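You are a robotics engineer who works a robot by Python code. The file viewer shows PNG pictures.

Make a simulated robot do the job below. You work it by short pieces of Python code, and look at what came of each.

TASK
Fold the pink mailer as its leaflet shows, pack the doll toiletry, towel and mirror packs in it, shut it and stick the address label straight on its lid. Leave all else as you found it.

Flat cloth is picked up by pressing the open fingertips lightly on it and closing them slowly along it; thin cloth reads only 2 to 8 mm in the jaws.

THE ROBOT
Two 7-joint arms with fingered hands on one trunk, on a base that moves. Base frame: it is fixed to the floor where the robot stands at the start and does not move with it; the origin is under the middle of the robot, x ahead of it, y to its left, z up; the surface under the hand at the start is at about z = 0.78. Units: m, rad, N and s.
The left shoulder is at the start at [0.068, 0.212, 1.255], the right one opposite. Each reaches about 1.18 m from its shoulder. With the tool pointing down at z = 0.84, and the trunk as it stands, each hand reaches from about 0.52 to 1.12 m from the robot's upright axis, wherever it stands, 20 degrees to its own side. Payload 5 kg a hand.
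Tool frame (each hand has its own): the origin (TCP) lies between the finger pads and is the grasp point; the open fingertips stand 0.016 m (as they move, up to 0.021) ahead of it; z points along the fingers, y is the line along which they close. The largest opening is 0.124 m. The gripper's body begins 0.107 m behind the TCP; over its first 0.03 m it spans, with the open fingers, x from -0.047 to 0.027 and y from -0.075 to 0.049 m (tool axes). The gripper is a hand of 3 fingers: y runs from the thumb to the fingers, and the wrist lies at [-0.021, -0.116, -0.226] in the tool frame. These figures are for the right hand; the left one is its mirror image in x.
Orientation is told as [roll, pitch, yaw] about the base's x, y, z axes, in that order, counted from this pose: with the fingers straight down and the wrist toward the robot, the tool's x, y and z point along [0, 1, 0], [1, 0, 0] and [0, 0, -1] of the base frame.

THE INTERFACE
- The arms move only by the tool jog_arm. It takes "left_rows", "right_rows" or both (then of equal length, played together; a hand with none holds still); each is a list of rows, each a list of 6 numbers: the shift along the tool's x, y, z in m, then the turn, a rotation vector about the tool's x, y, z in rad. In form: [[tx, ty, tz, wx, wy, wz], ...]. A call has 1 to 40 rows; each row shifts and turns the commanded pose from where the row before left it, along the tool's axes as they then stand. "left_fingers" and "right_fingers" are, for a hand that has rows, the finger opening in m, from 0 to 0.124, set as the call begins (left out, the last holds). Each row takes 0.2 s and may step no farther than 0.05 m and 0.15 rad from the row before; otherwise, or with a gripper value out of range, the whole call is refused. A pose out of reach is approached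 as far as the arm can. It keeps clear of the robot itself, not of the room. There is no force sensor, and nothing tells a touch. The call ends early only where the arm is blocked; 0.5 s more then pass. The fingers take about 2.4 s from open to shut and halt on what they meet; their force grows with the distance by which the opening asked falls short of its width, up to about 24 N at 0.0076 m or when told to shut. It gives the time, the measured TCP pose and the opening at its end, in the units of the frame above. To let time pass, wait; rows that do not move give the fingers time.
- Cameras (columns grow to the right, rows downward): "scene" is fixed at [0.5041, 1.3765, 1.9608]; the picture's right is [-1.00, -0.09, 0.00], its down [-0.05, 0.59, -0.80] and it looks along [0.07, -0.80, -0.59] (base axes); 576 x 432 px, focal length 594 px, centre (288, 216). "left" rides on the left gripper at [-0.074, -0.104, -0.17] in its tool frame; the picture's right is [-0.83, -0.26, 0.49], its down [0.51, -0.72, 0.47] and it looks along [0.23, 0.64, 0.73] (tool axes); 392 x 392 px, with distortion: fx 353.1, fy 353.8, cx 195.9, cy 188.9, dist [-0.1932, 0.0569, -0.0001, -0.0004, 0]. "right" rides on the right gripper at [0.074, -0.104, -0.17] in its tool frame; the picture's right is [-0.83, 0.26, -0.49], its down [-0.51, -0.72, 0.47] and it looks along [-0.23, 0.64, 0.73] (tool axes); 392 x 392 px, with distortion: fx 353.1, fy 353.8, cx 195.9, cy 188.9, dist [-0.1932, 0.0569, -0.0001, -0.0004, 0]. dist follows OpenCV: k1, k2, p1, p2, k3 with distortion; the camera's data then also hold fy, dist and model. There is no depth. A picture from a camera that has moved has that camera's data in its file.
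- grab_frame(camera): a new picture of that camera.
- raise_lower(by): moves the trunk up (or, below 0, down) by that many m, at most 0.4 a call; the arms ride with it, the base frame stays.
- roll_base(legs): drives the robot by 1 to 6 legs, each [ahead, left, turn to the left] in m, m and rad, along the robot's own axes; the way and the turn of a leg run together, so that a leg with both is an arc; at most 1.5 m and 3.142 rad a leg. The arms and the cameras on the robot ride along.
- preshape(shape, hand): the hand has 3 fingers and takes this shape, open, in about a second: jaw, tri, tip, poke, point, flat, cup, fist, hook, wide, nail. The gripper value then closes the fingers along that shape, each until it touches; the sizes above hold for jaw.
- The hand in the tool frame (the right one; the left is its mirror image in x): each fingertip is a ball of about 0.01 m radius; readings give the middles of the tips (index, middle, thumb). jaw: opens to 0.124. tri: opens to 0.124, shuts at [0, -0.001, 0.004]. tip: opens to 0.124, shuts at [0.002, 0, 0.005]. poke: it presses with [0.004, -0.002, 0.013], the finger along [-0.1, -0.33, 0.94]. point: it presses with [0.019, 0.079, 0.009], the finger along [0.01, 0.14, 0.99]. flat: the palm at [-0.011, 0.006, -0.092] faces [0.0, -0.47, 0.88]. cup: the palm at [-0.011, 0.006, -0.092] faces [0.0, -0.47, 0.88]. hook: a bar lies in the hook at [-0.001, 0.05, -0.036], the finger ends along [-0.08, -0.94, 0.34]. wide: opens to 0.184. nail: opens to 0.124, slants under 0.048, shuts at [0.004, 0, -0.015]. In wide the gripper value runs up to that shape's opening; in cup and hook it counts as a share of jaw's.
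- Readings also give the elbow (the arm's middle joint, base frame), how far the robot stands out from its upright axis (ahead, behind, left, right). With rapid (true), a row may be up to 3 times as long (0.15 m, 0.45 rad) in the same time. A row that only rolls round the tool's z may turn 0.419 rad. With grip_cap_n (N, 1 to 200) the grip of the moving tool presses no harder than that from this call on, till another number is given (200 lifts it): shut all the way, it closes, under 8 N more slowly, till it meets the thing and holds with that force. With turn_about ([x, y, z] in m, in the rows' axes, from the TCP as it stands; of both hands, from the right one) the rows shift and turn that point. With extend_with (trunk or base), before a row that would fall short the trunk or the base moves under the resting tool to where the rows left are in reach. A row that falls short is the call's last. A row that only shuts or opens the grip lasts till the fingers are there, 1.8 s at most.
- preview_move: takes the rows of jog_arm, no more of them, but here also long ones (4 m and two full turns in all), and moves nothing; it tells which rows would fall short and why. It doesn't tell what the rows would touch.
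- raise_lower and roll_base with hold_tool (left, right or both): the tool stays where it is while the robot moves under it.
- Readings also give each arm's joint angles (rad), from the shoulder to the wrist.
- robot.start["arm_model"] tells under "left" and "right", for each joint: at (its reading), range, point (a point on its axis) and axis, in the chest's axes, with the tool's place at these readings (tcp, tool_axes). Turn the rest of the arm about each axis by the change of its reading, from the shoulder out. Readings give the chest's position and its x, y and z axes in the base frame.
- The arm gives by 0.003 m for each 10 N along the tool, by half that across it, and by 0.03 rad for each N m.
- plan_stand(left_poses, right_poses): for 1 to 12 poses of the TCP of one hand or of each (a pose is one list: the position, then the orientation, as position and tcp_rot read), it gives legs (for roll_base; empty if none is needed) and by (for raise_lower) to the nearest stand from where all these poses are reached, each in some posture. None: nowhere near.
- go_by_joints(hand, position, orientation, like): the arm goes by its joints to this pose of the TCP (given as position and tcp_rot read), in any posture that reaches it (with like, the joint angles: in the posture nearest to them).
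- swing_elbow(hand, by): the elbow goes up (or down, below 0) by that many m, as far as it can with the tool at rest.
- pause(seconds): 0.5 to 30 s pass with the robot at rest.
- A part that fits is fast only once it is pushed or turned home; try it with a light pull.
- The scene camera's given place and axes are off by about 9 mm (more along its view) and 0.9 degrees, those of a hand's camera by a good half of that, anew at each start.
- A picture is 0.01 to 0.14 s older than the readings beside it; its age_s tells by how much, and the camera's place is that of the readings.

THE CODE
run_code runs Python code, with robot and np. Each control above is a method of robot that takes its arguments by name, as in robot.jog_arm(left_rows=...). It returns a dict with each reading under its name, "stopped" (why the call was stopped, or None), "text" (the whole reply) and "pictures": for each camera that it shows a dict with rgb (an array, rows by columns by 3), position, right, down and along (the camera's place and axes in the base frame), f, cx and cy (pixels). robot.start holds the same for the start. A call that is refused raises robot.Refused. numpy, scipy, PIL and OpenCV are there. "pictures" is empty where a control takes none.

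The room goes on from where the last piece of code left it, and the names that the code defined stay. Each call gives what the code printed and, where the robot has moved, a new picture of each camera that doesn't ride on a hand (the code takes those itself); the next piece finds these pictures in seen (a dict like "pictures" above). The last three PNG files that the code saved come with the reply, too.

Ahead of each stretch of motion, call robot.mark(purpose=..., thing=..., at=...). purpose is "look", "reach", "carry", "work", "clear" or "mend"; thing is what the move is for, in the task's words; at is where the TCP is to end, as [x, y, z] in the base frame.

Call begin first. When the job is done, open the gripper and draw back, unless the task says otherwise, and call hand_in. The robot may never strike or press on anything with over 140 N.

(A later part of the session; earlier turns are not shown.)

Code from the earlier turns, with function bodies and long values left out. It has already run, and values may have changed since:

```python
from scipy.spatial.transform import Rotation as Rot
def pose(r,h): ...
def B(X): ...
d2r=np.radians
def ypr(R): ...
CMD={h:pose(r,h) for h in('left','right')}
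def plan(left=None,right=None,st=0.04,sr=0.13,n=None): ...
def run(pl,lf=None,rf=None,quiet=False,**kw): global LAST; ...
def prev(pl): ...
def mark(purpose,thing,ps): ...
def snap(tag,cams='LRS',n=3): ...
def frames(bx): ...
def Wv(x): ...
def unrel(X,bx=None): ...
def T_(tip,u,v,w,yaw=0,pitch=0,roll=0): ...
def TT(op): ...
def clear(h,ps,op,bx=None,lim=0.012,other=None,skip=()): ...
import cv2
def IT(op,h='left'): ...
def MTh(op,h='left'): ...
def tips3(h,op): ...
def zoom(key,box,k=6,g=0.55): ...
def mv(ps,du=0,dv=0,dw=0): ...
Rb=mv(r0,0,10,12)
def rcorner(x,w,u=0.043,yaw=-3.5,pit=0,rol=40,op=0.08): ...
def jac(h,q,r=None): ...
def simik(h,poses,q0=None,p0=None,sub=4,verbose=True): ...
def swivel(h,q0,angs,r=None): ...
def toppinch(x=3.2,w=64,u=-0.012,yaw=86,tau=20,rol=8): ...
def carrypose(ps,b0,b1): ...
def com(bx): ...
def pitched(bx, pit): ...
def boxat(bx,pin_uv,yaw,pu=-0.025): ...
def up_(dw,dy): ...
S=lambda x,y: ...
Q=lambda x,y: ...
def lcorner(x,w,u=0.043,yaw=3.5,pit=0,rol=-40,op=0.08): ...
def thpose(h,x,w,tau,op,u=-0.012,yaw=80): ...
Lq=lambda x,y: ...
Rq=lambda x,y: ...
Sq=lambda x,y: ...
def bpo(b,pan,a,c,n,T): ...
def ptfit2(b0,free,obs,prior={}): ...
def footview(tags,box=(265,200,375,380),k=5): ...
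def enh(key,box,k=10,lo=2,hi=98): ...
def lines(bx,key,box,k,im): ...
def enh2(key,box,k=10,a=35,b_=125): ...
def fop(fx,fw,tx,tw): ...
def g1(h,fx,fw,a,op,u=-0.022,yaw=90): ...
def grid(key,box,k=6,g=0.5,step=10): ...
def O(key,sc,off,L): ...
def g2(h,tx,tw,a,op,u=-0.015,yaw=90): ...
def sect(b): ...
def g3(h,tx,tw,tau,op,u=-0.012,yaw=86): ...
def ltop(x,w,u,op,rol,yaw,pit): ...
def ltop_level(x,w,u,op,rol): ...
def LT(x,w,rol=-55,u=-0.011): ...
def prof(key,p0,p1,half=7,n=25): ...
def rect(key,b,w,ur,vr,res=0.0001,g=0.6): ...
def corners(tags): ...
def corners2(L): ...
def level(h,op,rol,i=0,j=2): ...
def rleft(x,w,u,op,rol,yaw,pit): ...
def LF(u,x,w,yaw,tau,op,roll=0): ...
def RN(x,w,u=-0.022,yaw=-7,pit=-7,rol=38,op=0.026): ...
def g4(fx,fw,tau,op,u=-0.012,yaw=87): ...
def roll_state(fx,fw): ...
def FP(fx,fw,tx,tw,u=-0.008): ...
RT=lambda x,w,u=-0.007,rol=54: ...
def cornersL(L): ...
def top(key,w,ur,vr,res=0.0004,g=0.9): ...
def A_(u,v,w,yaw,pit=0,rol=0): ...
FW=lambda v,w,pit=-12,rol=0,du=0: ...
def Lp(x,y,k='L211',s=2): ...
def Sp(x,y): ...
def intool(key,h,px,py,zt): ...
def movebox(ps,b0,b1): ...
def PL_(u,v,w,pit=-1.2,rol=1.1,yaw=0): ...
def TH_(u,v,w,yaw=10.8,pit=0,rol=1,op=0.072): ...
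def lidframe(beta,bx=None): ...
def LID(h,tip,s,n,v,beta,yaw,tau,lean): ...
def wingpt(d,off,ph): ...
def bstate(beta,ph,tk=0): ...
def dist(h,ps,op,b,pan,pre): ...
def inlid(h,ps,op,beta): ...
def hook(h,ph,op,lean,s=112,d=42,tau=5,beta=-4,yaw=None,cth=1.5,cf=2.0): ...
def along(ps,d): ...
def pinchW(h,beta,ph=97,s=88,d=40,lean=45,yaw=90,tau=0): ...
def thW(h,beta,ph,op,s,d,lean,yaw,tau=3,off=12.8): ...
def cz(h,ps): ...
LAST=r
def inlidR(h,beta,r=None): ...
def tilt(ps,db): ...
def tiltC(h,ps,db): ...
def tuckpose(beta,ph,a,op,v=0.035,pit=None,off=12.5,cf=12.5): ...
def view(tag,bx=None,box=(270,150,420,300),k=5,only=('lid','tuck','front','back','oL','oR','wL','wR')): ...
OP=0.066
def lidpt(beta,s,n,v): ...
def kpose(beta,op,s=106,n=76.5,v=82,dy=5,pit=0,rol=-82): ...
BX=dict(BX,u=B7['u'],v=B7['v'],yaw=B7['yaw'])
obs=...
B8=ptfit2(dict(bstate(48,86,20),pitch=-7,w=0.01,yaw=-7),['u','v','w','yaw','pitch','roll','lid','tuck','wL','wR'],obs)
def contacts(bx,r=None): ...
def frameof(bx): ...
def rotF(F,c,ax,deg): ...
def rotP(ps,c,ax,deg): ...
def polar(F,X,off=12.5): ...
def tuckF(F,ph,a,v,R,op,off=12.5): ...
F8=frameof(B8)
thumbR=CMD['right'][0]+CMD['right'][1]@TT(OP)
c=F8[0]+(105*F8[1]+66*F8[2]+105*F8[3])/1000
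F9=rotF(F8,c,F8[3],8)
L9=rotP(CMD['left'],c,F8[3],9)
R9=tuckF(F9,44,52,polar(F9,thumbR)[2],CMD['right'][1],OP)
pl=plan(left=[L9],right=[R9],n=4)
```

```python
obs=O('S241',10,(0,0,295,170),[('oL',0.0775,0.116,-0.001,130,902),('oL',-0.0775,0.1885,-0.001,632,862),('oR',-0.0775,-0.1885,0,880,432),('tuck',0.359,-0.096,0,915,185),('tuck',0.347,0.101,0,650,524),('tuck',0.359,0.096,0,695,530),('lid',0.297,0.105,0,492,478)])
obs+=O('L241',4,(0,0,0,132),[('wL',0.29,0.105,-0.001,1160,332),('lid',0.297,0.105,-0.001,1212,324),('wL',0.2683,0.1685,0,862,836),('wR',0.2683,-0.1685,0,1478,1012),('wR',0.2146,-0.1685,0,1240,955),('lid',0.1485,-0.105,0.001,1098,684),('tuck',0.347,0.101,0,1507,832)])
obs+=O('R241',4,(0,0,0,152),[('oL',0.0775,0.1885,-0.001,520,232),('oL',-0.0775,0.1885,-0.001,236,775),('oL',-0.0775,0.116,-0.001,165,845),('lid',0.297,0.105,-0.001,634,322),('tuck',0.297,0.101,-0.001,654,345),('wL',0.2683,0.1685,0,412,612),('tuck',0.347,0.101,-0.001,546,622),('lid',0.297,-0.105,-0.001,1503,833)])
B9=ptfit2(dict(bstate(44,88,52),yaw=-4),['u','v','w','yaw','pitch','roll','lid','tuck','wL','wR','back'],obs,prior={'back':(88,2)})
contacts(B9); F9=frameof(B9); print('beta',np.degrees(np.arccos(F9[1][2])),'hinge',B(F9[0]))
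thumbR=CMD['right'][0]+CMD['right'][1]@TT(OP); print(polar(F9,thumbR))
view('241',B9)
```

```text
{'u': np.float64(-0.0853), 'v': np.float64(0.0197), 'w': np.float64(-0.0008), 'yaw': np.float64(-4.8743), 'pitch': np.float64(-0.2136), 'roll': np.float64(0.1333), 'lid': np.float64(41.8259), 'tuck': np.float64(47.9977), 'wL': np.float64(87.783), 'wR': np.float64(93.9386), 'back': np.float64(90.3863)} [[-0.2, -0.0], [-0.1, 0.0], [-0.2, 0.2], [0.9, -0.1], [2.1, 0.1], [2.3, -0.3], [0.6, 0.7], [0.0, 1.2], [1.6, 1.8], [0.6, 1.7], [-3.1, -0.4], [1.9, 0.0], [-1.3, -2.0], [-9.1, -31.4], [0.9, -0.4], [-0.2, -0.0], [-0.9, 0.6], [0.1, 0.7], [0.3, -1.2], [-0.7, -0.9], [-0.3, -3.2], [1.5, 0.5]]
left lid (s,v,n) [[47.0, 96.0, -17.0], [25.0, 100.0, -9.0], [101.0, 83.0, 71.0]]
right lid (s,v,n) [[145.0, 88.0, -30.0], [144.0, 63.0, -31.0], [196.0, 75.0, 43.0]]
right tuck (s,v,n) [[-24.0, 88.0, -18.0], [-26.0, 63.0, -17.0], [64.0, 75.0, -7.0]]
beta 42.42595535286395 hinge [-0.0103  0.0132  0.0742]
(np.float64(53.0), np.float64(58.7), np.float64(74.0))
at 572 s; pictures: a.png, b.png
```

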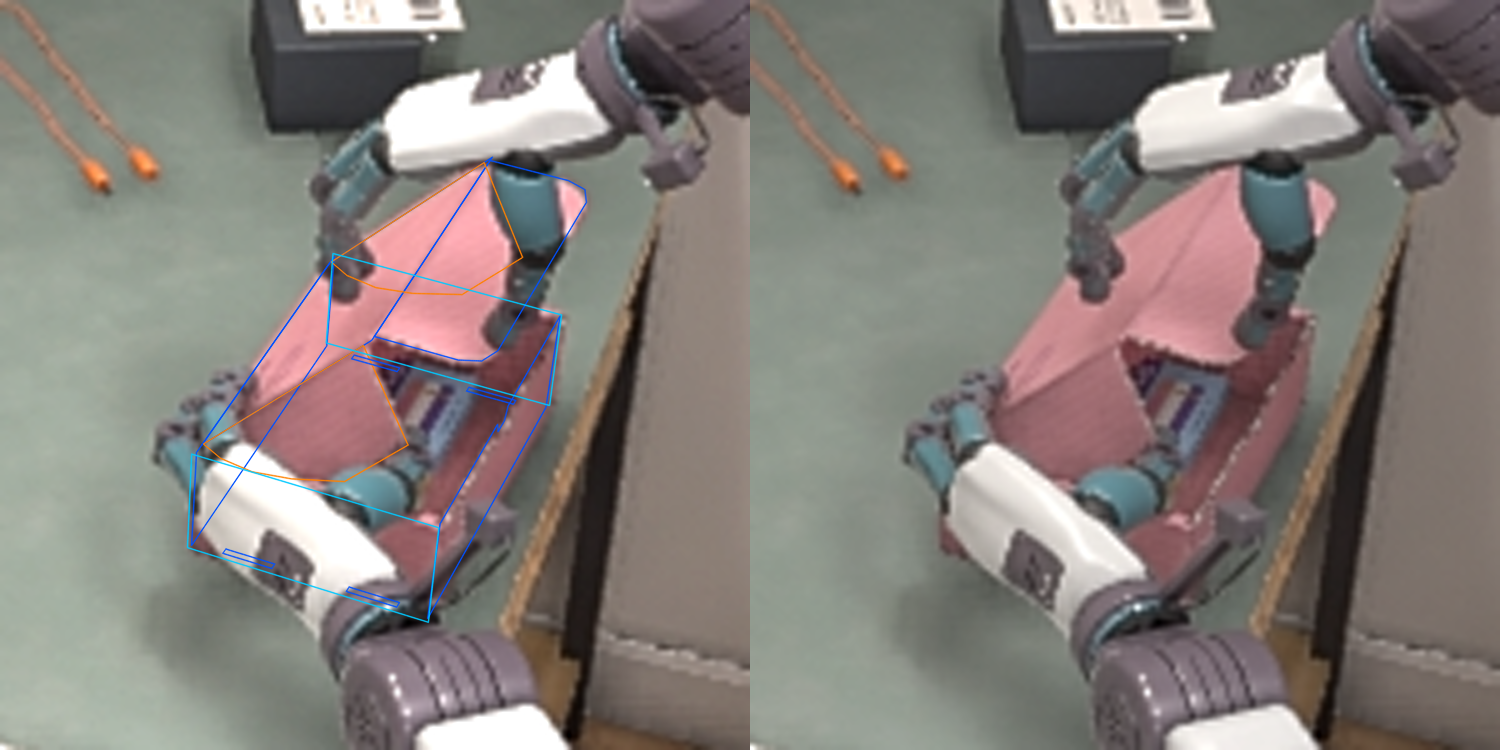

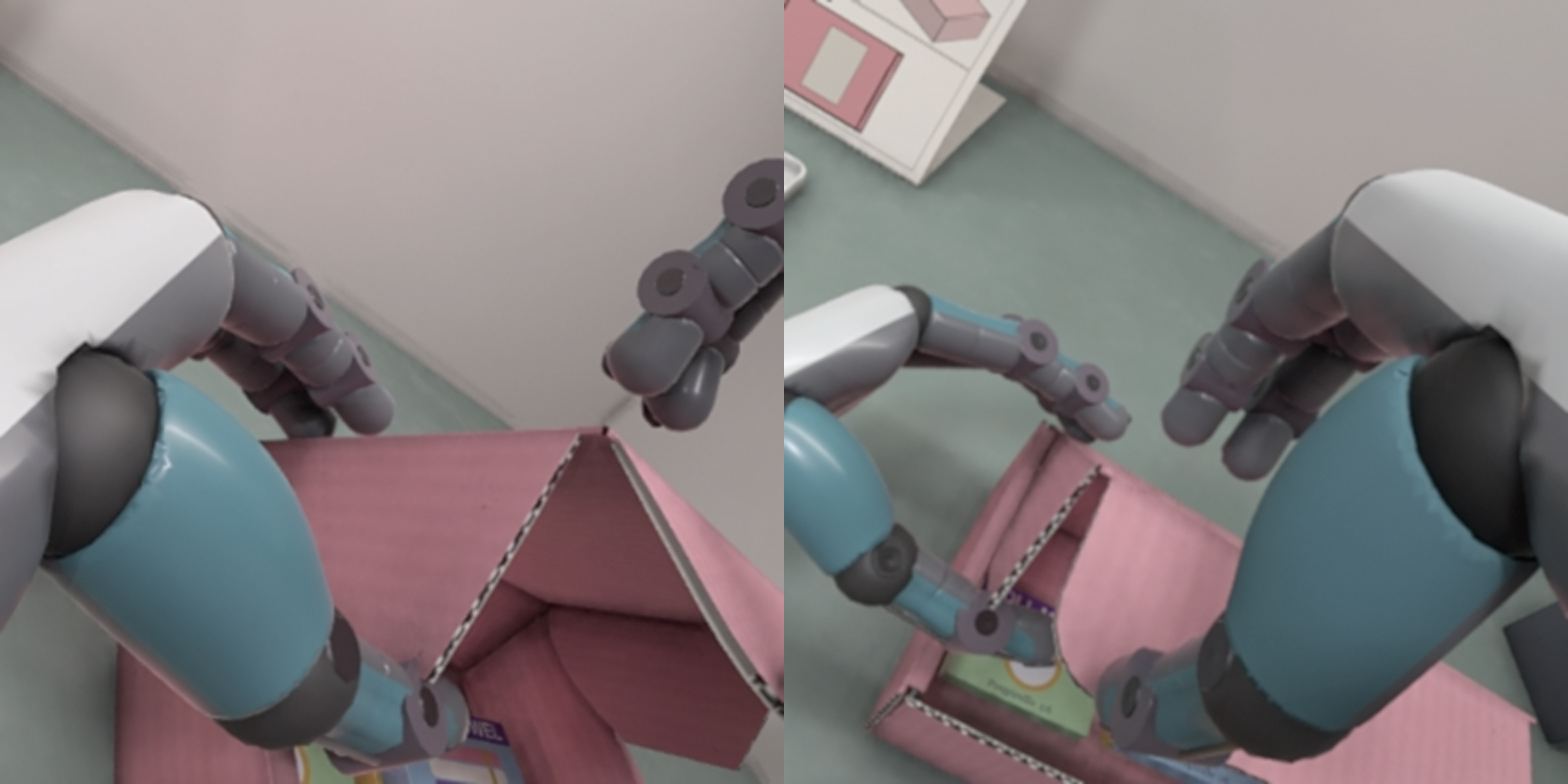

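```python
obs=[o if not(o[0]=='L241' and o[1]=='tuck') else (o[0],'tuck',0.359,0.096,0,o[5],o[6]) for o in obs]
B9=ptfit2(B9,['u','v','yaw','lid','tuck','wL','wR','back'],obs,prior={'back':(88,2)})
contacts(B9); F9=frameof(B9); print(polar(F9,thumbR))
Rr=Rb(B9['yaw']+1.5,-8,0)
WP=[tuckF(F9,ph,a,v,Rr,OP) for ph,a,v in [(50,53,74),(54,49,73),(66,48,72),(80,48,71)]]
for ps,ph in zip(WP,(50,54,66,80)): print(B(ps[0]).round(4),clear('right',ps,OP,bx=dict(B9,tuck=ph),other=(pose(LAST,'left'),0.09),lim=0.016))
pl=plan(right=WP,st=0.008,sr=0.08); pl['left']=[CMD['left']]*len(pl['right'])
r=run(pl)
snap('242'); view('242',dict(B9,tuck=80))
print(LAST['left_fingertips'],LAST['right_fingertips'])
```

```text
{'u': np.float64(-0.0857), 'v': np.float64(0.0194), 'yaw': np.float64(-5.1128), 'lid': np.float64(42.8861), 'tuck': np.float64(51.6959), 'wL': np.float64(88.0859), 'wR': np.float64(92.911), 'back': np.float64(89.418)} [[-0.1, -0.2], [-0.1, -0.0], [0.0, 0.3], [0.6, 1.0], [1.6, 1.0], [1.8, 0.8], [0.3, 0.6], [-1.0, 0.2], [0.5, 0.7], [0.2, -0.2], [-3.1, -0.4], [2.2, -0.0], [-1.2, -2.1], [1.0, 1.9], [1.5, -0.1], [-0.1, -0.1], [-0.8, 0.5], [0.8, -0.2], [1.0, -2.0], [0.4, -1.9], [-2.1, -2.7], [1.5, 0.4]]
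left lid (s,v,n) [[48.0, 96.0, -16.0], [26.0, 101.0, -8.0], [102.0, 83.0, 72.0]]
right lid (s,v,n) [[146.0, 88.0, -29.0], [144.0, 64.0, -31.0], [197.0, 75.0, 43.0]]
right tuck (s,v,n) [[-25.0, 88.0, -16.0], [-27.0, 64.0, -16.0], [64.0, 75.0, -11.0]]
(np.float64(52.6), np.float64(59.7), np.float64(74.0))
[-0.1137  0.0969  0.2035] thT-tuck:1
[-0.1104  0.0956  0.2002] thT-tuck:1
[-0.1099  0.0946  0.1899] thT-tuck:1
[-0.1077  0.0934  0.1781] thT-tuck:1 idxT-lid:14
t 573.2 stopped None
right [-0.1105  0.0935  0.1777] [-3.5 -7.8  0. ] err mm [-2.8  0.  -0.4] deg 0.2 open 0.0644 elbow [-0.39 -0.29  0.58] q [-0.784, 2.403, 0.948, 2.129, 0.716, -1.133, 1.792]
   tips [[-0.0676, 0.0996, 0.1788], [-0.0684, 0.0749, 0.1781], [-0.1511, 0.096, 0.1689]]
left [-0.0702  0.1137  0.1105] [  3.2  -5.9 -80.7] err mm [-2.  -0.2  2.2] deg 0.9 open 0.0954 elbow [-0.51  0.65  0.14] q [1.058, 0.546, -1.023, 1.658, 0.728, -0.061, 1.454]
   tips [[-0.0151, 0.1103, 0.1233], [-0.0096, 0.1143, 0.1003], [-0.1263, 0.107, 0.1044]]
EXTRA ["left joints allow a turn about the tool's z of: [6.283, -2.793]", "right joints allow a turn about the tool's z of: [1.047, -1.047]"]
[[-0.008, 0.0559, 0.0052], [0.0157, 0.0592, 0.0054], [-0.0003, -0.0567, 0.0036]] [[0.0088, 0.0422, 0.0047], [-0.0159, 0.0428, 0.0055], [0.0, -0.0415, 0.0032]]
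at 573 s; pictures: scene, a.png, b.png
```

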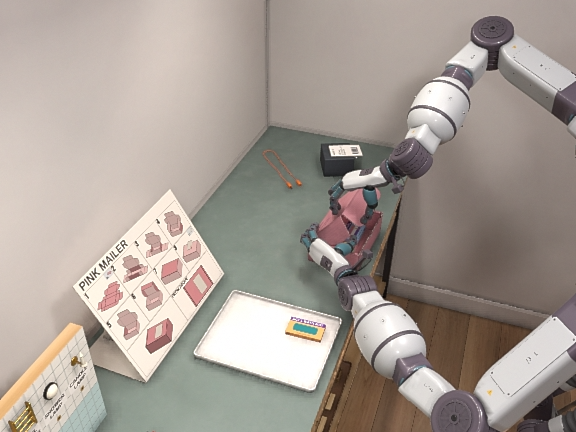

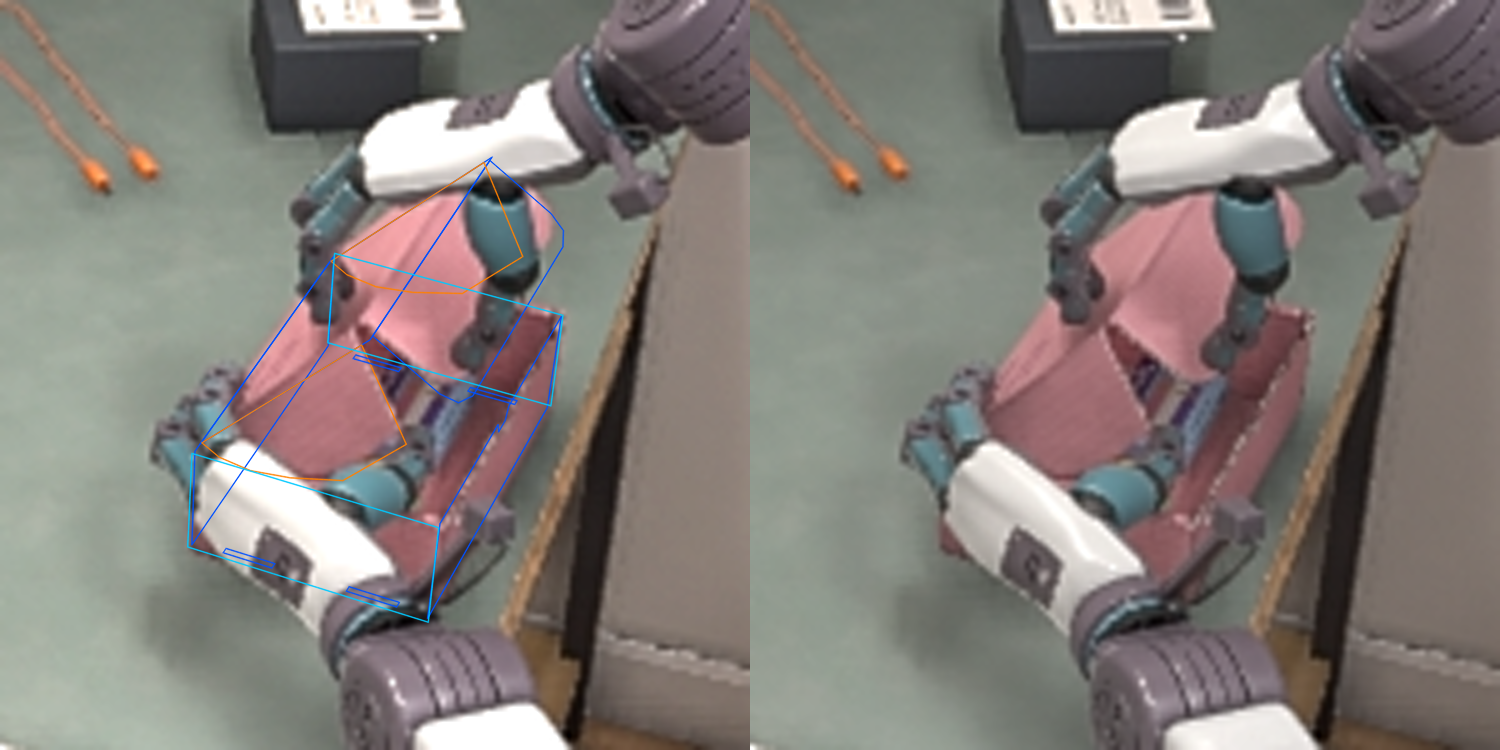

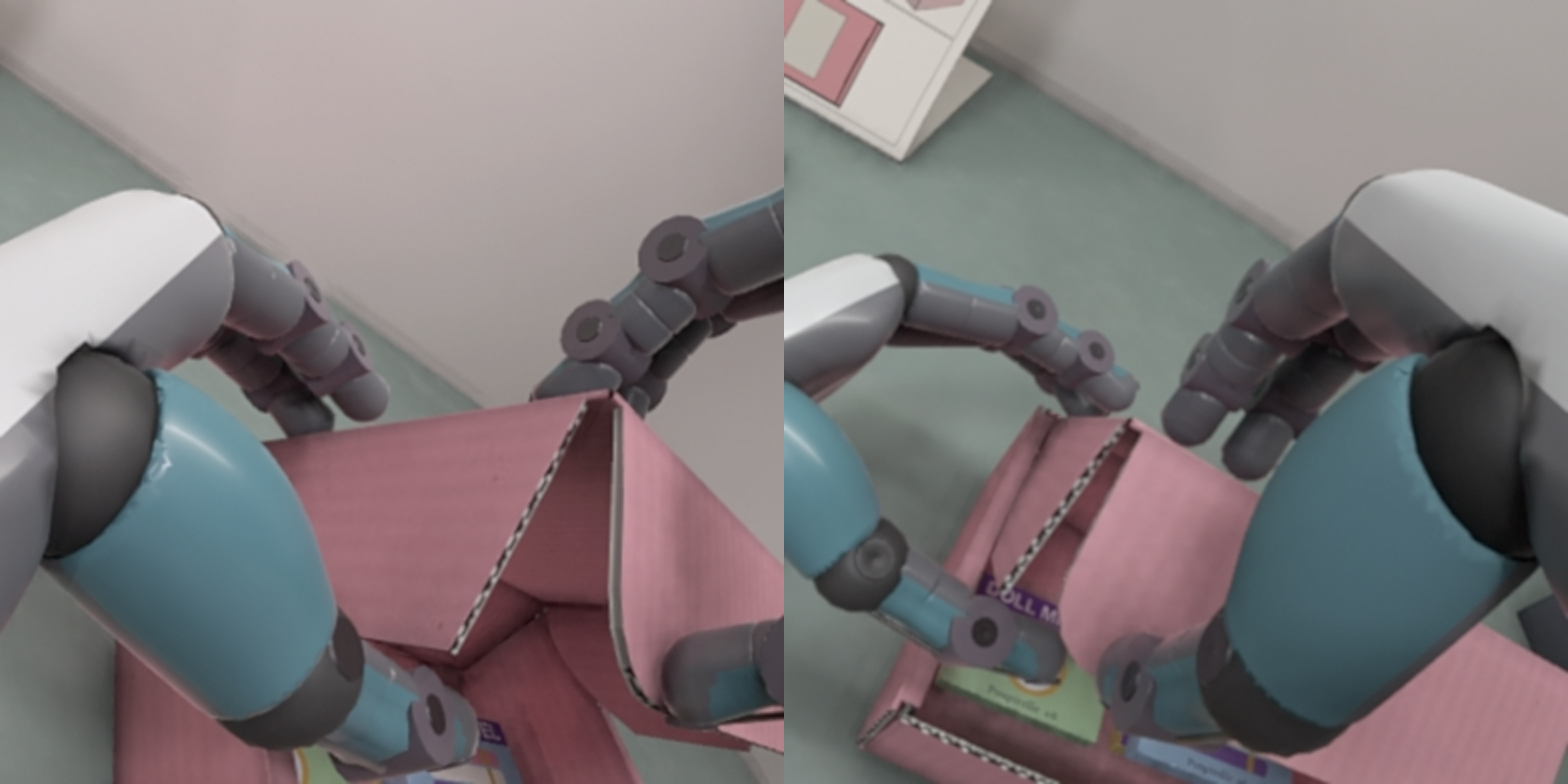

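```python
cv2.imwrite('a.png',cv2.cvtColor(zoom('S242',(295,170,405,280),10,0.9),cv2.COLOR_RGB2BGR))
cv2.imwrite('b.png',cv2.cvtColor(zoom('L242',(0,132,392,392),4,0.7),cv2.COLOR_RGB2BGR))
cv2.imwrite('c.png',cv2.cvtColor(zoom('R242',(0,152,392,392),4,0.8),cv2.COLOR_RGB2BGR))
```

```text
at 573 s; pictures: a.png, b.png, c.png
```

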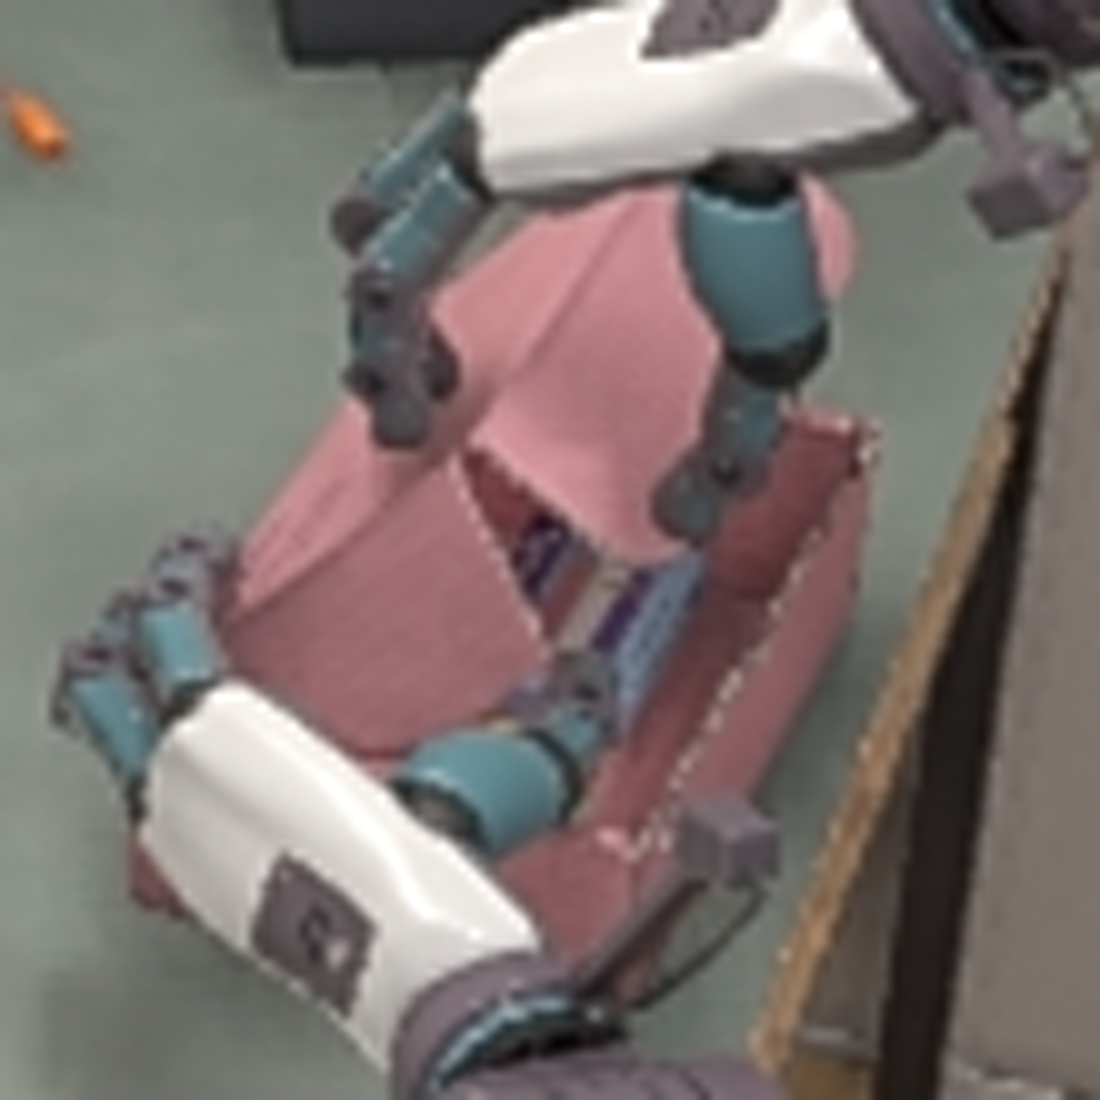

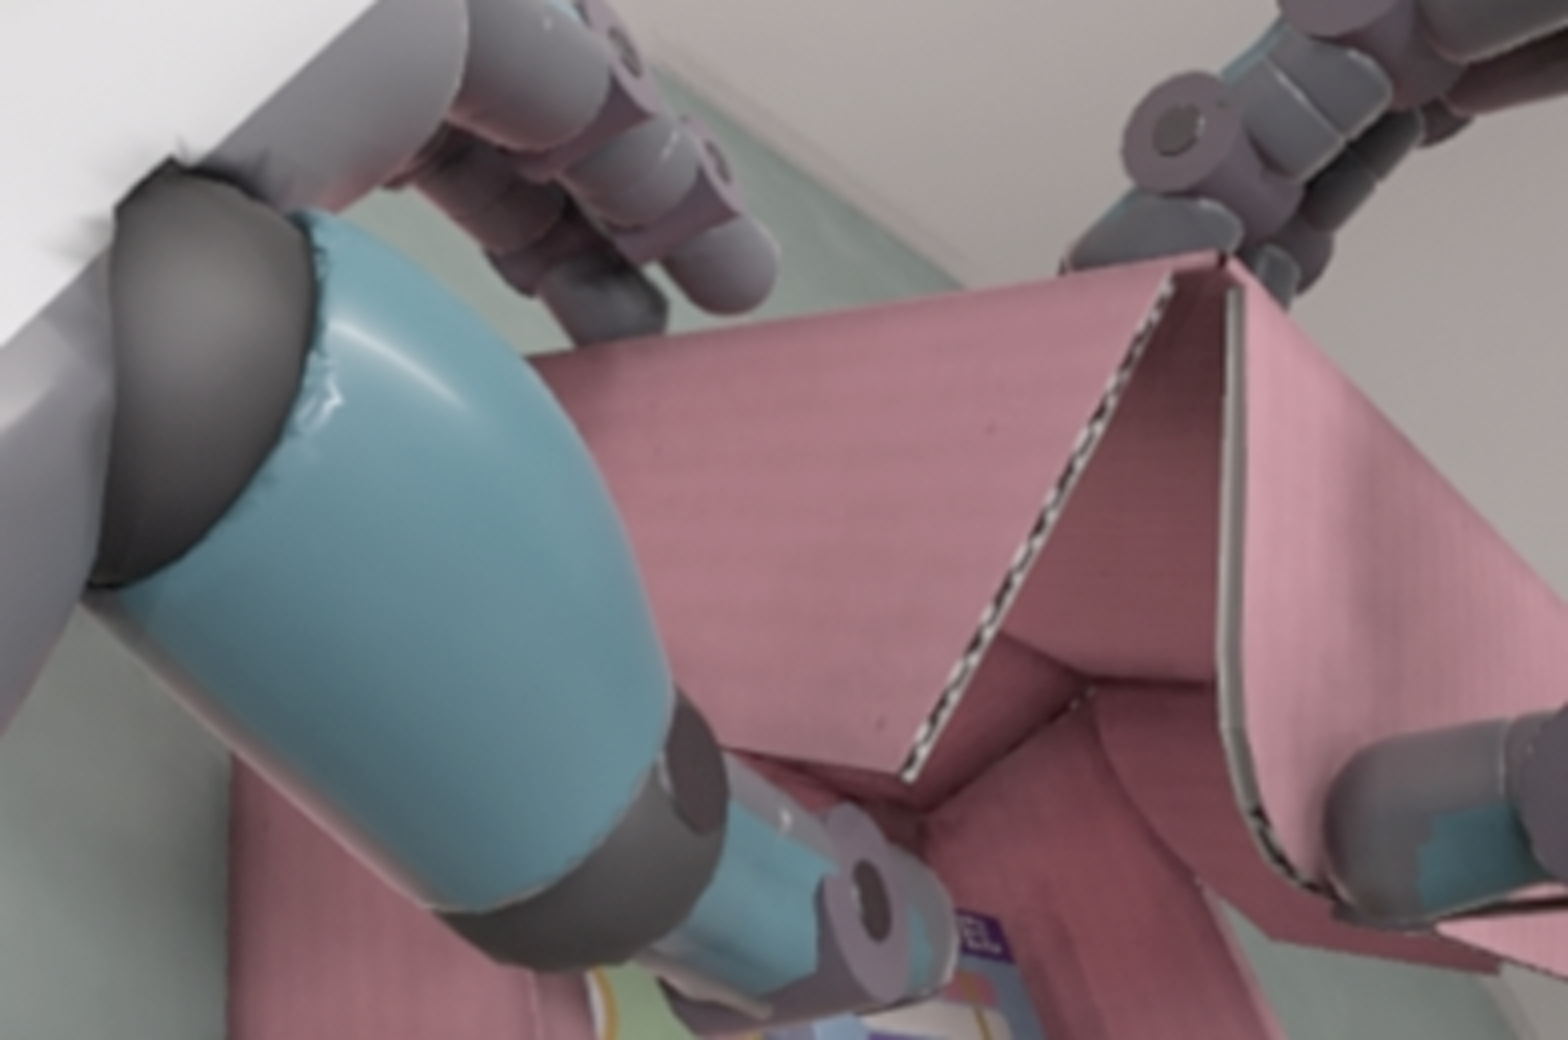

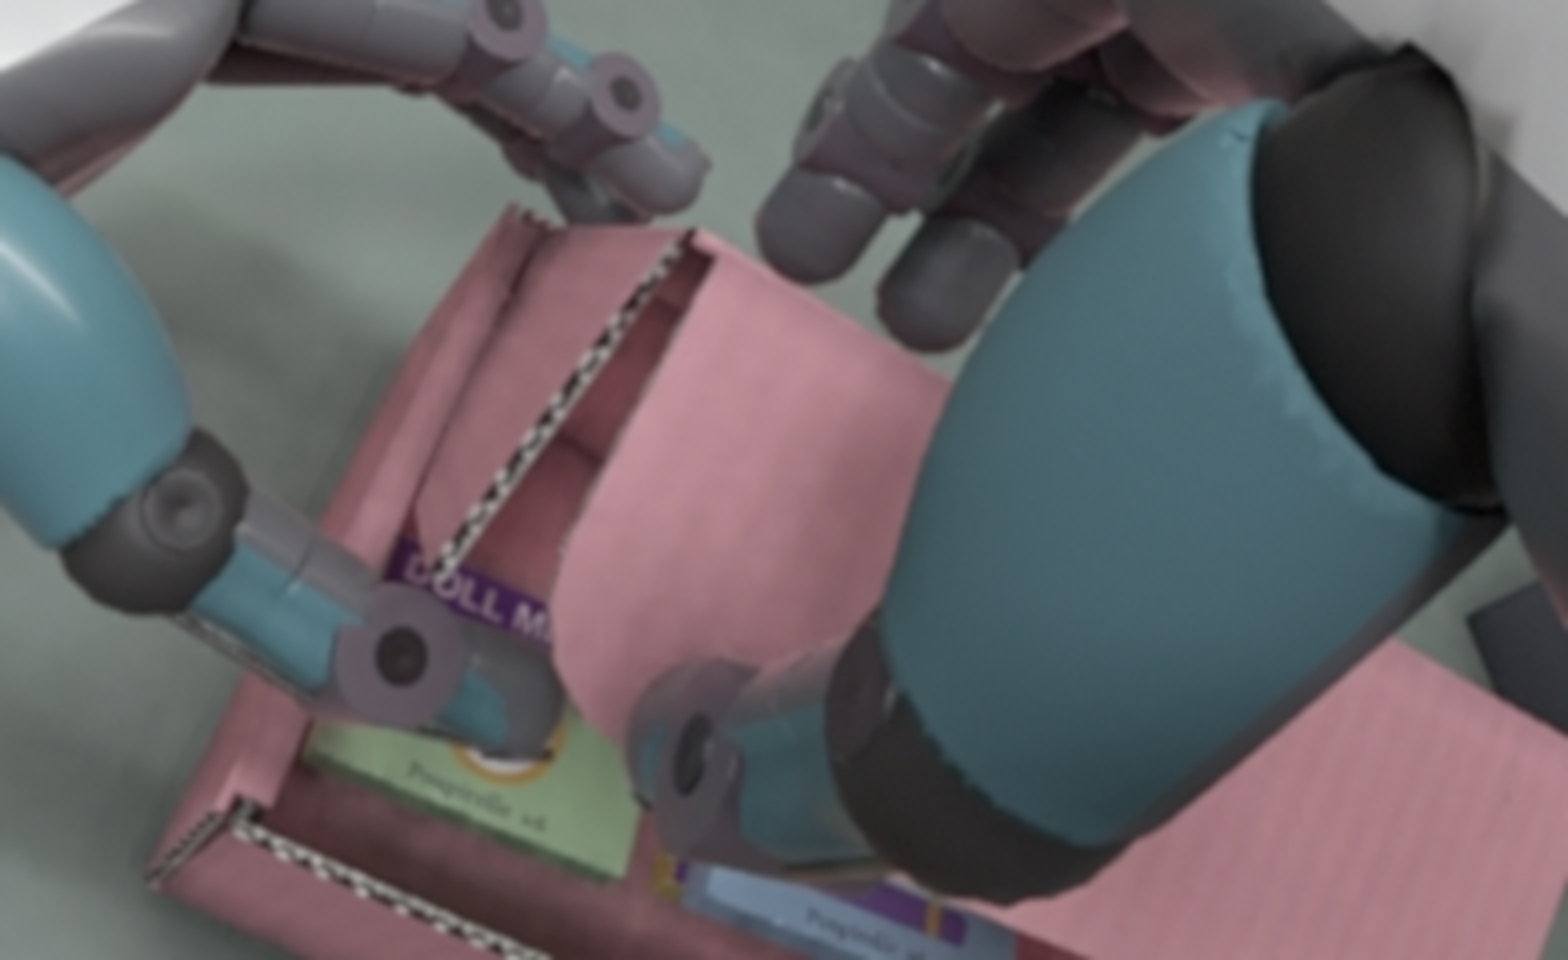

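```python
obs=O('S242',10,(0,0,295,170),[('oL',0.0775,0.116,-0.001,130,900),('oL',-0.0775,0.1885,-0.001,632,860),('oR',-0.0775,-0.1885,0,878,428),('tuck',0.359,-0.096,0,857,238),('tuck',0.359,0.096,0,645,568),('lid',0.297,0.105,0,462,445),('wL',0.2683,0.1685,0,550,657)])
obs+=O('L242',4,(0,0,0,132),[('wL',0.29,0.105,-0.001,1172,262),('lid',0.297,0.105,-0.001,1222,252),('wL',0.2683,0.1685,0,907,778),('wR',0.2683,-0.1685,0,1498,972),('wR',0.2146,-0.1685,0,1275,940),('lid',0.1485,-0.105,0.001,1092,684),('tuck',0.359,0.096,0,1252,812),('tuck',0.347,0.101,0,1228,700)])
obs+=O('R242',4,(0,0,0,152),[('oL',0.0775,0.1885,-0.001,510,203),('oL',-0.0775,0.1885,-0.001,222,808),('oL',-0.0775,0.116,-0.001,146,885),('lid',0.297,0.105,-0.001,696,228),('tuck',0.297,0.101,-0.001,716,255),('wL',0.2683,0.1685,0,438,580),('tuck',0.347,0.101,-0.001,560,555)])
B10=ptfit2(dict(B9,lid=37,tuck=82),['u','v','yaw','lid','tuck','wL','wR','back'],obs,prior={'back':(88.5,2)})
contacts(B10); F10=frameof(B10); print('beta',np.degrees(np.arccos(F10[1][2])),'hinge',B(F10[0]))
thumbR=CMD['right'][0]+CMD['right'][1]@TT(OP); print(polar(F10,thumbR))
BX=dict(BX,u=B10['u'],v=B10['v'],yaw=B10['yaw'],back=B10['back'])
for op in (0.066,0.055,0.045):
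  for be,ph,a in [(38,80,50),(40,85,42),(42,90,40),(48,102,40),(56,108,40),(64,108,40),(70,104,38)]:
    ps,pit=tuckpose(be,ph,a,op,v=0.07); print(op,be,ph,a,round(pit,1),inlid('right',ps,op,be),clear('right',ps,op,bx=bstate(be,88,ph),lim=0.016,other=(pose(LAST,'left'),0.09) if be<45 else None))
```

```text
{'u': np.float64(-0.0862), 'v': np.float64(0.0188), 'yaw': np.float64(-4.8012), 'lid': np.float64(40.6509), 'tuck': np.float64(82.8793), 'wL': np.float64(87.6496), 'wR': np.float64(86.9979), 'back': np.float64(87.8211)} [[0.2, 0.1], [0.4, 0.1], [0.3, 0.5], [-0.0, -0.1], [0.3, 1.2], [0.7, 1.1], [0.6, 0.8], [-0.3, 1.6], [1.2, 1.5], [1.3, -1.3], [-0.7, 0.1], [0.6, -0.8], [0.0, -3.3], [-0.7, 1.1], [1.2, -1.9], [2.0, 0.0], [-0.8, 0.1], [-0.7, -1.4], [0.1, -0.4], [0.7, -2.2], [0.2, -2.3], [-3.5, 3.4]]
left lid (s,v,n) [[48.0, 97.0, -19.0], [27.0, 102.0, -8.0], [102.0, 85.0, 79.0]]
right lid (s,v,n) [[123.0, 83.0, -13.0], [122.0, 58.0, -14.0], [167.0, 72.0, 58.0]]
right tuck (s,v,n) [[-16.0, 83.0, 23.0], [-17.0, 58.0, 25.0], [60.0, 72.0, -12.0]]
beta 38.685764307566224 hinge [-0.0081  0.012   0.0741]
(np.float64(84.6), np.float64(58.6), np.float64(72.1))
0.066 38 80 50 7.7 [[107.0, -13.0, -79.0], [107.0, -13.0, -54.0], [169.0, 47.0, -70.0]] thT-tuck:1 midT-lid:1
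0.066 40 85 42 11.2 [[97.0, -13.0, -79.0], [97.0, -13.0, -54.0], [165.0, 41.0, -70.0]] thT-tuck:1 idxT-lid:1 idxT-OTHERidxT:32
0.066 42 90 40 9.9 [[92.0, -13.0, -79.0], [92.0, -13.0, -54.0], [161.0, 40.0, -70.0]] thT-tuck:1 idxT-lid:1 idxT-OTHERidxT:29
0.066 48 102 40 2.4 [[85.0, -12.0, -79.0], [85.0, -12.0, -54.0], [152.0, 42.0, -70.0]] midT-lid:1 thT-tuck:1
0.066 56 108 40 -5.7 [[81.0, -13.0, -79.0], [81.0, -13.0, -54.0], [148.0, 42.0, -70.0]] thT-tuck:1 midT-lid:1
0.066 64 108 40 -13.7 [[81.0, -13.0, -79.0], [81.0, -13.0, -54.0], [148.0, 42.0, -70.0]] thT-tuck:1 idxT-lid:1 thT-front:15
0.066 70 104 38 -18.0 [[83.0, -12.0, -79.0], [83.0, -12.0, -54.0], [151.0, 40.0, -70.0]] idxT-lid:1 thT-tuck:1 thT-front:2
0.055 38 80 50 -1.0 [[123.0, -13.0, -79.0], [123.0, -13.0, -54.0], [169.0, 47.0, -70.0]] midT-lid:1 thT-tuck:1
0.055 40 85 42 4.2 [[111.0, -12.0, -79.0], [111.0, -12.0, -54.0], [165.0, 41.0, -70.0]] midT-lid:1 thT-tuck:1
0.055 42 90 40 3.0 [[107.0, -13.0, -79.0], [107.0, -13.0, -54.0], [161.0, 40.0, -70.0]] thT-tuck:1 midT-lid:1
0.055 48 102 40 -4.8 [[100.0, -12.0, -79.0], [100.0, -13.0, -54.0], [152.0, 42.0, -70.0]] idxT-lid:1 thT-tuck:1
0.055 56 108 40 -13.0 [[96.0, -12.0, -79.0], [96.0, -12.0, -54.0], [148.0, 42.0, -70.0]] idxT-lid:1 thT-tuck:1
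0.055 64 108 40 -21.0 [[96.0, -13.0, -79.0], [96.0, -13.0, -54.0], [148.0, 42.0, -70.0]] thT-tuck:1 idxT-lid:1 thT-front:15
0.055 70 104 38 -24.8 [[97.0, -13.0, -79.0], [97.0, -13.0, -54.0], [151.0, 40.0, -70.0]] thT-tuck:1 midT-lid:1 thT-front:2
Traceback (most recent call last):
  File "code457", line 10, in <module>
    ps,pit=tuckpose(be,ph,a,op,v=0.07); print(op,be,ph,a,round(pit,1),inlid('right',ps,op,be),clear('right',ps,op,bx=bstate(be,88,ph),lim=0.016,other=(pose(LAST,'left'),0.09) if be<45 else None))
           ~~~~~~~~^^^^^^^^^^^^^^^^^^^
  File "code423", line 14, in tuckpose
    pit=brentq(f,-70,50)
ValueError: f(a) and f(b) must have different signs
at 573 s; pictures: none, as the robot has not moved
```

```python
BE=38.7; bx=bstate(BE,87.6,83); LO=0.093
def backstop(du,v,w,dy,pit,rol,op=LO): return T_(MTh(op,'left'),0.076+0.0725*np.cos(d2r(BX['back']))+du,v,w,dy,pit,rol)
cur=CMD['left']
mt=B(cur[0]+cur[1]@MTh(LO,'left')); print('mid tip rel',unrel(*mt) if True else None, ypr(cur[1]))
for dy in (-26,-30,-34):
    ps=backstop(0.0135,0.082,0.058,dy,-8,-68); print(dy,clear('left',ps,LO,bx=bx,lim=0.02),[np.round(unrel(*B(ps[0]+ps[1]@t)),3).tolist() for t in tips3('left',LO)])
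```

```text
Traceback (most recent call last):
  File "code458", line 4, in <module>
    mt=B(cur[0]+cur[1]@MTh(LO,'left')); print('mid tip rel',unrel(*mt) if True else None, ypr(cur[1]))
                                                            ~~~~~^^^^^
TypeError: unrel() takes from 1 to 2 positional arguments but 3 were given
at 573 s; pictures: none, as the robot has not moved
```

```python
def relv(X):
    d=B(X)-np.array([BX['u'],BX['v'],0]); c,s=np.cos(d2r(BX['yaw'])),np.sin(d2r(BX['yaw']))
    return np.array([c*d[...,0]+s*d[...,1],-s*d[...,0]+c*d[...,1],d[...,2]]).T
def reltips(h,ps,op): return (relv(ps[0]+tips3(h,op)@ps[1].T)*1000).round(0).tolist()
def reltipsR(h,r=None):
    r=r or LAST; p,R=pose(r,h); return (relv(p+np.array(r[h+'_fingertips'])@R.T)*1000).round(0).tolist()
print(reltips('left',cur,LO),reltipsR('left'),ypr(cur[1]))
for dy in (-26,-30,-34):
    ps=backstop(0.0135,0.082,0.058,dy,-8,-68); print(dy,clear('left',ps,LO,bx=bx,lim=0.02),reltips('left',ps,LO))
S3=backstop(0.0135,0.082,0.058,-32,-8,-68)
S1=T_(MTh(LO,'left'),0.072,0.102,0.103,-14,-6,-76)
S2=T_(MTh(LO,'left'),0.092,0.097,0.090,-28,-7,-71)
pl=plan(left=[S1,S2,S3],st=0.016,sr=0.12); print(len(pl['left']))
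for ps in pl['left']: print(reltips('left',ps,LO),clear('left',ps,LO,bx=bx,lim=0.014,other=(CMD['right'],OP)))
simik('left',pl['left']); prev(pl);
```

```text
[[66.0, 98.0, 121.0], [67.0, 102.0, 97.0], [-46.0, 85.0, 103.0]] [[63.0, 97.0, 123.0], [68.0, 102.0, 100.0], [-47.0, 85.0, 104.0]] [  2.911   -5.0969 -80.664 ]
-26 idxT-lid:-2 idxT-back:-2 thT-oL:1 thT-eFL:3 thT-iL:8 thT-bL:10 thT-eBL:12 idx-wL:16 [[85.0, 75.0, 81.0], [92.0, 82.0, 58.0], [-13.0, 128.0, 57.0]]
-30 idxT-lid:-3 idxT-back:-3 thT-oL:8 thT-eFL:10 thT-bL:15 thT-iL:15 thT-eBL:15 idx-wL:16 [[85.0, 76.0, 81.0], [92.0, 82.0, 58.0], [-9.0, 135.0, 57.0]]
-34 idxT-lid:-3 idxT-back:-3 thT-oL:15 idxT-wL:16 thT-eFL:17 thT-eBL:20 [[84.0, 76.0, 81.0], [92.0, 82.0, 58.0], [-5.0, 142.0, 57.0]]
8
[[67.0, 97.0, 123.0], [69.0, 102.0, 99.0], [-45.0, 97.0, 104.0]] midT-lid:-3 midT-wL:-3 midT-iL:13 midT-bL:13
[[68.0, 97.0, 125.0], [71.0, 102.0, 101.0], [-43.0, 110.0, 105.0]] midT-lid:-1 midT-wL:-1
[[68.0, 97.0, 127.0], [72.0, 102.0, 102.0], [-41.0, 122.0, 106.0]] midT-lid:1 midT-wL:1
[[73.0, 95.0, 124.0], [78.0, 101.0, 100.0], [-32.0, 132.0, 103.0]] midT-lid:3 midT-wL:4 midT-back:14
[[81.0, 93.0, 117.0], [87.0, 98.0, 94.0], [-19.0, 141.0, 96.0]] midT-lid:7 midT-wL:8 midT-back:9 midT-iL:14 midT-bL:14
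[[85.0, 89.0, 108.0], [92.0, 95.0, 85.0], [-10.0, 146.0, 86.0]] midT-back:6 midT-lid:6 midT-wL:9
[[85.0, 82.0, 95.0], [92.0, 88.0, 72.0], [-9.0, 142.0, 72.0]] midT-back:2 midT-lid:2 midT-wL:11
[[85.0, 76.0, 81.0], [92.0, 82.0, 58.0], [-7.0, 138.0, 57.0]] idxT-lid:-3 idxT-back:-3 thT-oL:11 thT-eFL:14
0 [ -3.  -6. -79.] [ 1.33  0.63 -1.37  1.6   0.83  0.11  1.56] dq 0.35 elbow [-0.45  0.68  0.23] wrist [-0.17  0.35  0.12]
1 [-10.  -6. -78.] [ 1.57  0.63 -1.67  1.54  0.8   0.28  1.73] dq 0.3 elbow [-0.4   0.68  0.3 ] wrist [-0.14  0.37  0.13]
2 [-16.  -6. -77.] [ 1.72  0.6  -1.86  1.46  0.72  0.43  1.9 ] dq 0.2 elbow [-0.37  0.67  0.34] wrist [-0.12  0.38  0.13]
3 [-23.  -6. -75.] [ 1.81  0.54 -1.99  1.36  0.63  0.57  2.02] dq 0.14 elbow [-0.35  0.65  0.37] wrist [-0.08  0.39  0.14]
4 [-29.  -7. -72.] [ 1.85  0.46 -2.08  1.23  0.56  0.71  2.11] dq 0.14 elbow [-0.33  0.62  0.39] wrist [-0.04  0.39  0.14]
5 [-33.  -7. -71.] [ 1.86  0.4  -2.13  1.12  0.51  0.81  2.15] dq 0.11 elbow [-0.32  0.59  0.39] wrist [-0.02  0.39  0.14]
6 [-35.  -8. -69.] [ 1.85  0.37 -2.14  1.07  0.49  0.84  2.15] dq 0.05 elbow [-0.32  0.58  0.38] wrist [-0.01  0.38  0.13]
7 [-37.  -8. -68.] [ 1.83  0.34 -2.15  1.02  0.47  0.87  2.14] dq 0.05 elbow [-0.32  0.56  0.37] wrist [-0.01  0.37  0.12]
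every row is in reach
left fingertips at the last pose, as now bent (base frame): [[0.551, -0.057, 0.86], [0.562, -0.056, 0.839], [0.485, 0.032, 0.837]]
at 573 s; pictures: scene
```

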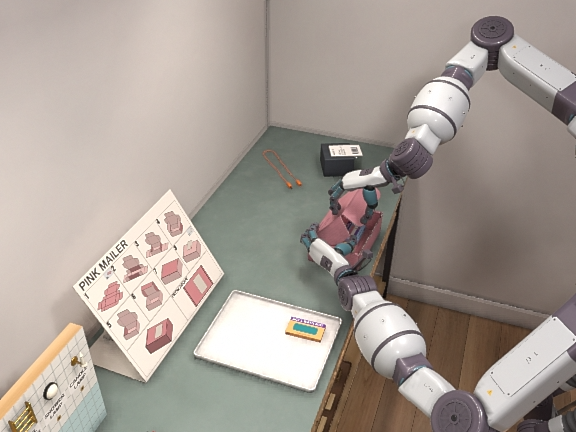

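```python
S3=T_(IT(LO,'left'),0.0925,0.078,0.064,-32,-2,-66)
S1=T_(MTh(LO,'left'),0.073,0.102,0.103,-14,-5,-76)
S2=T_(MTh(LO,'left'),0.098,0.098,0.090,-29,-3,-70)
S25=T_(IT(LO,'left'),0.094,0.086,0.088,-32,-2,-67)
pl=plan(left=[mv(S1,1),mv(S2,2),mv(S25,2.5),mv(S3,2.5)],st=0.016,sr=0.12); print(len(pl['left']))
for ps in pl['left']: print(reltips('left',mv(ps,-2.5),LO),clear('left',mv(ps,-2.5),LO,bx=bx,lim=0.014,other=(CMD['right'],OP)))
pl['right']=[CMD['right']]*len(pl['left'])
r=prev(pl)
if 'every row' in r['text']:
    mark('reach','steady the mailer from behind its back wall',S3)
    r=run(pl)
    snap('243'); view('243',bx)
    print(reltipsR('left'),inlidR('right',BE),LAST['right_fingertips'])
```

```text
9
[[65.0, 97.0, 123.0], [68.0, 102.0, 99.0], [-47.0, 98.0, 104.0]] midT-lid:-5 midT-wL:-4 midT-iL:13 midT-bL:13
[[67.0, 97.0, 125.0], [70.0, 102.0, 101.0], [-44.0, 110.0, 106.0]] midT-lid:-2 midT-wL:-2
[[68.0, 97.0, 127.0], [71.0, 102.0, 102.0], [-41.0, 123.0, 108.0]] midT-lid:0 midT-wL:1
[[75.0, 95.0, 123.0], [79.0, 101.0, 100.0], [-30.0, 133.0, 106.0]] midT-lid:4 midT-wL:5 midT-back:14
[[85.0, 93.0, 118.0], [90.0, 99.0, 94.0], [-16.0, 143.0, 102.0]] midT-lid:10 midT-wL:10 midT-back:11
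[[93.0, 90.0, 109.0], [98.0, 97.0, 86.0], [-4.0, 149.0, 96.0]] midT-lid:11 midT-back:11 midT-wL:12
[[94.0, 87.0, 94.0], [99.0, 95.0, 70.0], [-1.0, 150.0, 81.0]] midT-back:9 midT-lid:10 midT-wL:13
[[93.0, 83.0, 79.0], [99.0, 91.0, 56.0], [-0.0, 147.0, 67.0]] idxT-lid:4 idxT-back:4
[[93.0, 78.0, 64.0], [99.0, 86.0, 41.0], [-1.0, 142.0, 52.0]] idxT-back:3 idxT-lid:6
every row is in reach
left fingertips at the last pose, as now bent (base frame): [[0.562, -0.058, 0.843], [0.572, -0.055, 0.823], [0.495, 0.032, 0.832]]
right fingertips at the last pose, as now bent (base frame): [[0.491, -0.028, 0.959], [0.484, -0.052, 0.959], [0.409, -0.009, 0.949]]
t 575.8 stopped None
left [-0.0307  0.1273  0.0573] [-36.6  -2.1 -65.7] err mm [-5.4 -1.1  1.7] deg 0.4 open 0.0938 elbow [-0.31  0.55  0.38] q [1.857, 0.314, -2.192, 0.997, 0.412, 0.843, 2.26]
   tips [[0.0092, 0.0876, 0.0645], [0.0156, 0.0945, 0.0439], [-0.0794, 0.1585, 0.0537]]
right [-0.1095  0.0943  0.1775] [-3.6 -8.1  0.1] err mm [-1.8  0.9 -0.6] deg 0.2 open 0.0656 elbow [-0.39 -0.3   0.58] q [-0.787, 2.4, 0.948, 2.129, 0.703, -1.131, 1.798]
   tips [[-0.0666, 0.1005, 0.1788], [-0.0674, 0.0758, 0.1781], [-0.153, 0.0966, 0.1672]]
EXTRA ["left joints allow a turn about the tool's z of: [0.698, -0.698]", "right joints allow a turn about the tool's z of: [1.047, -1.047]"]
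[[89.0, 77.0, 64.0], [95.0, 84.0, 44.0], [-5.0, 140.0, 54.0]] [[123.0, -14.0, -83.0], [121.0, -14.0, -58.0], [167.0, 61.0, -72.0]] [[0.0088, 0.0422, 0.0047], [-0.0159, 0.0428, 0.0055], [-0.0005, -0.0446, 0.004]]
at 576 s; pictures: scene, a.png, b.png
```

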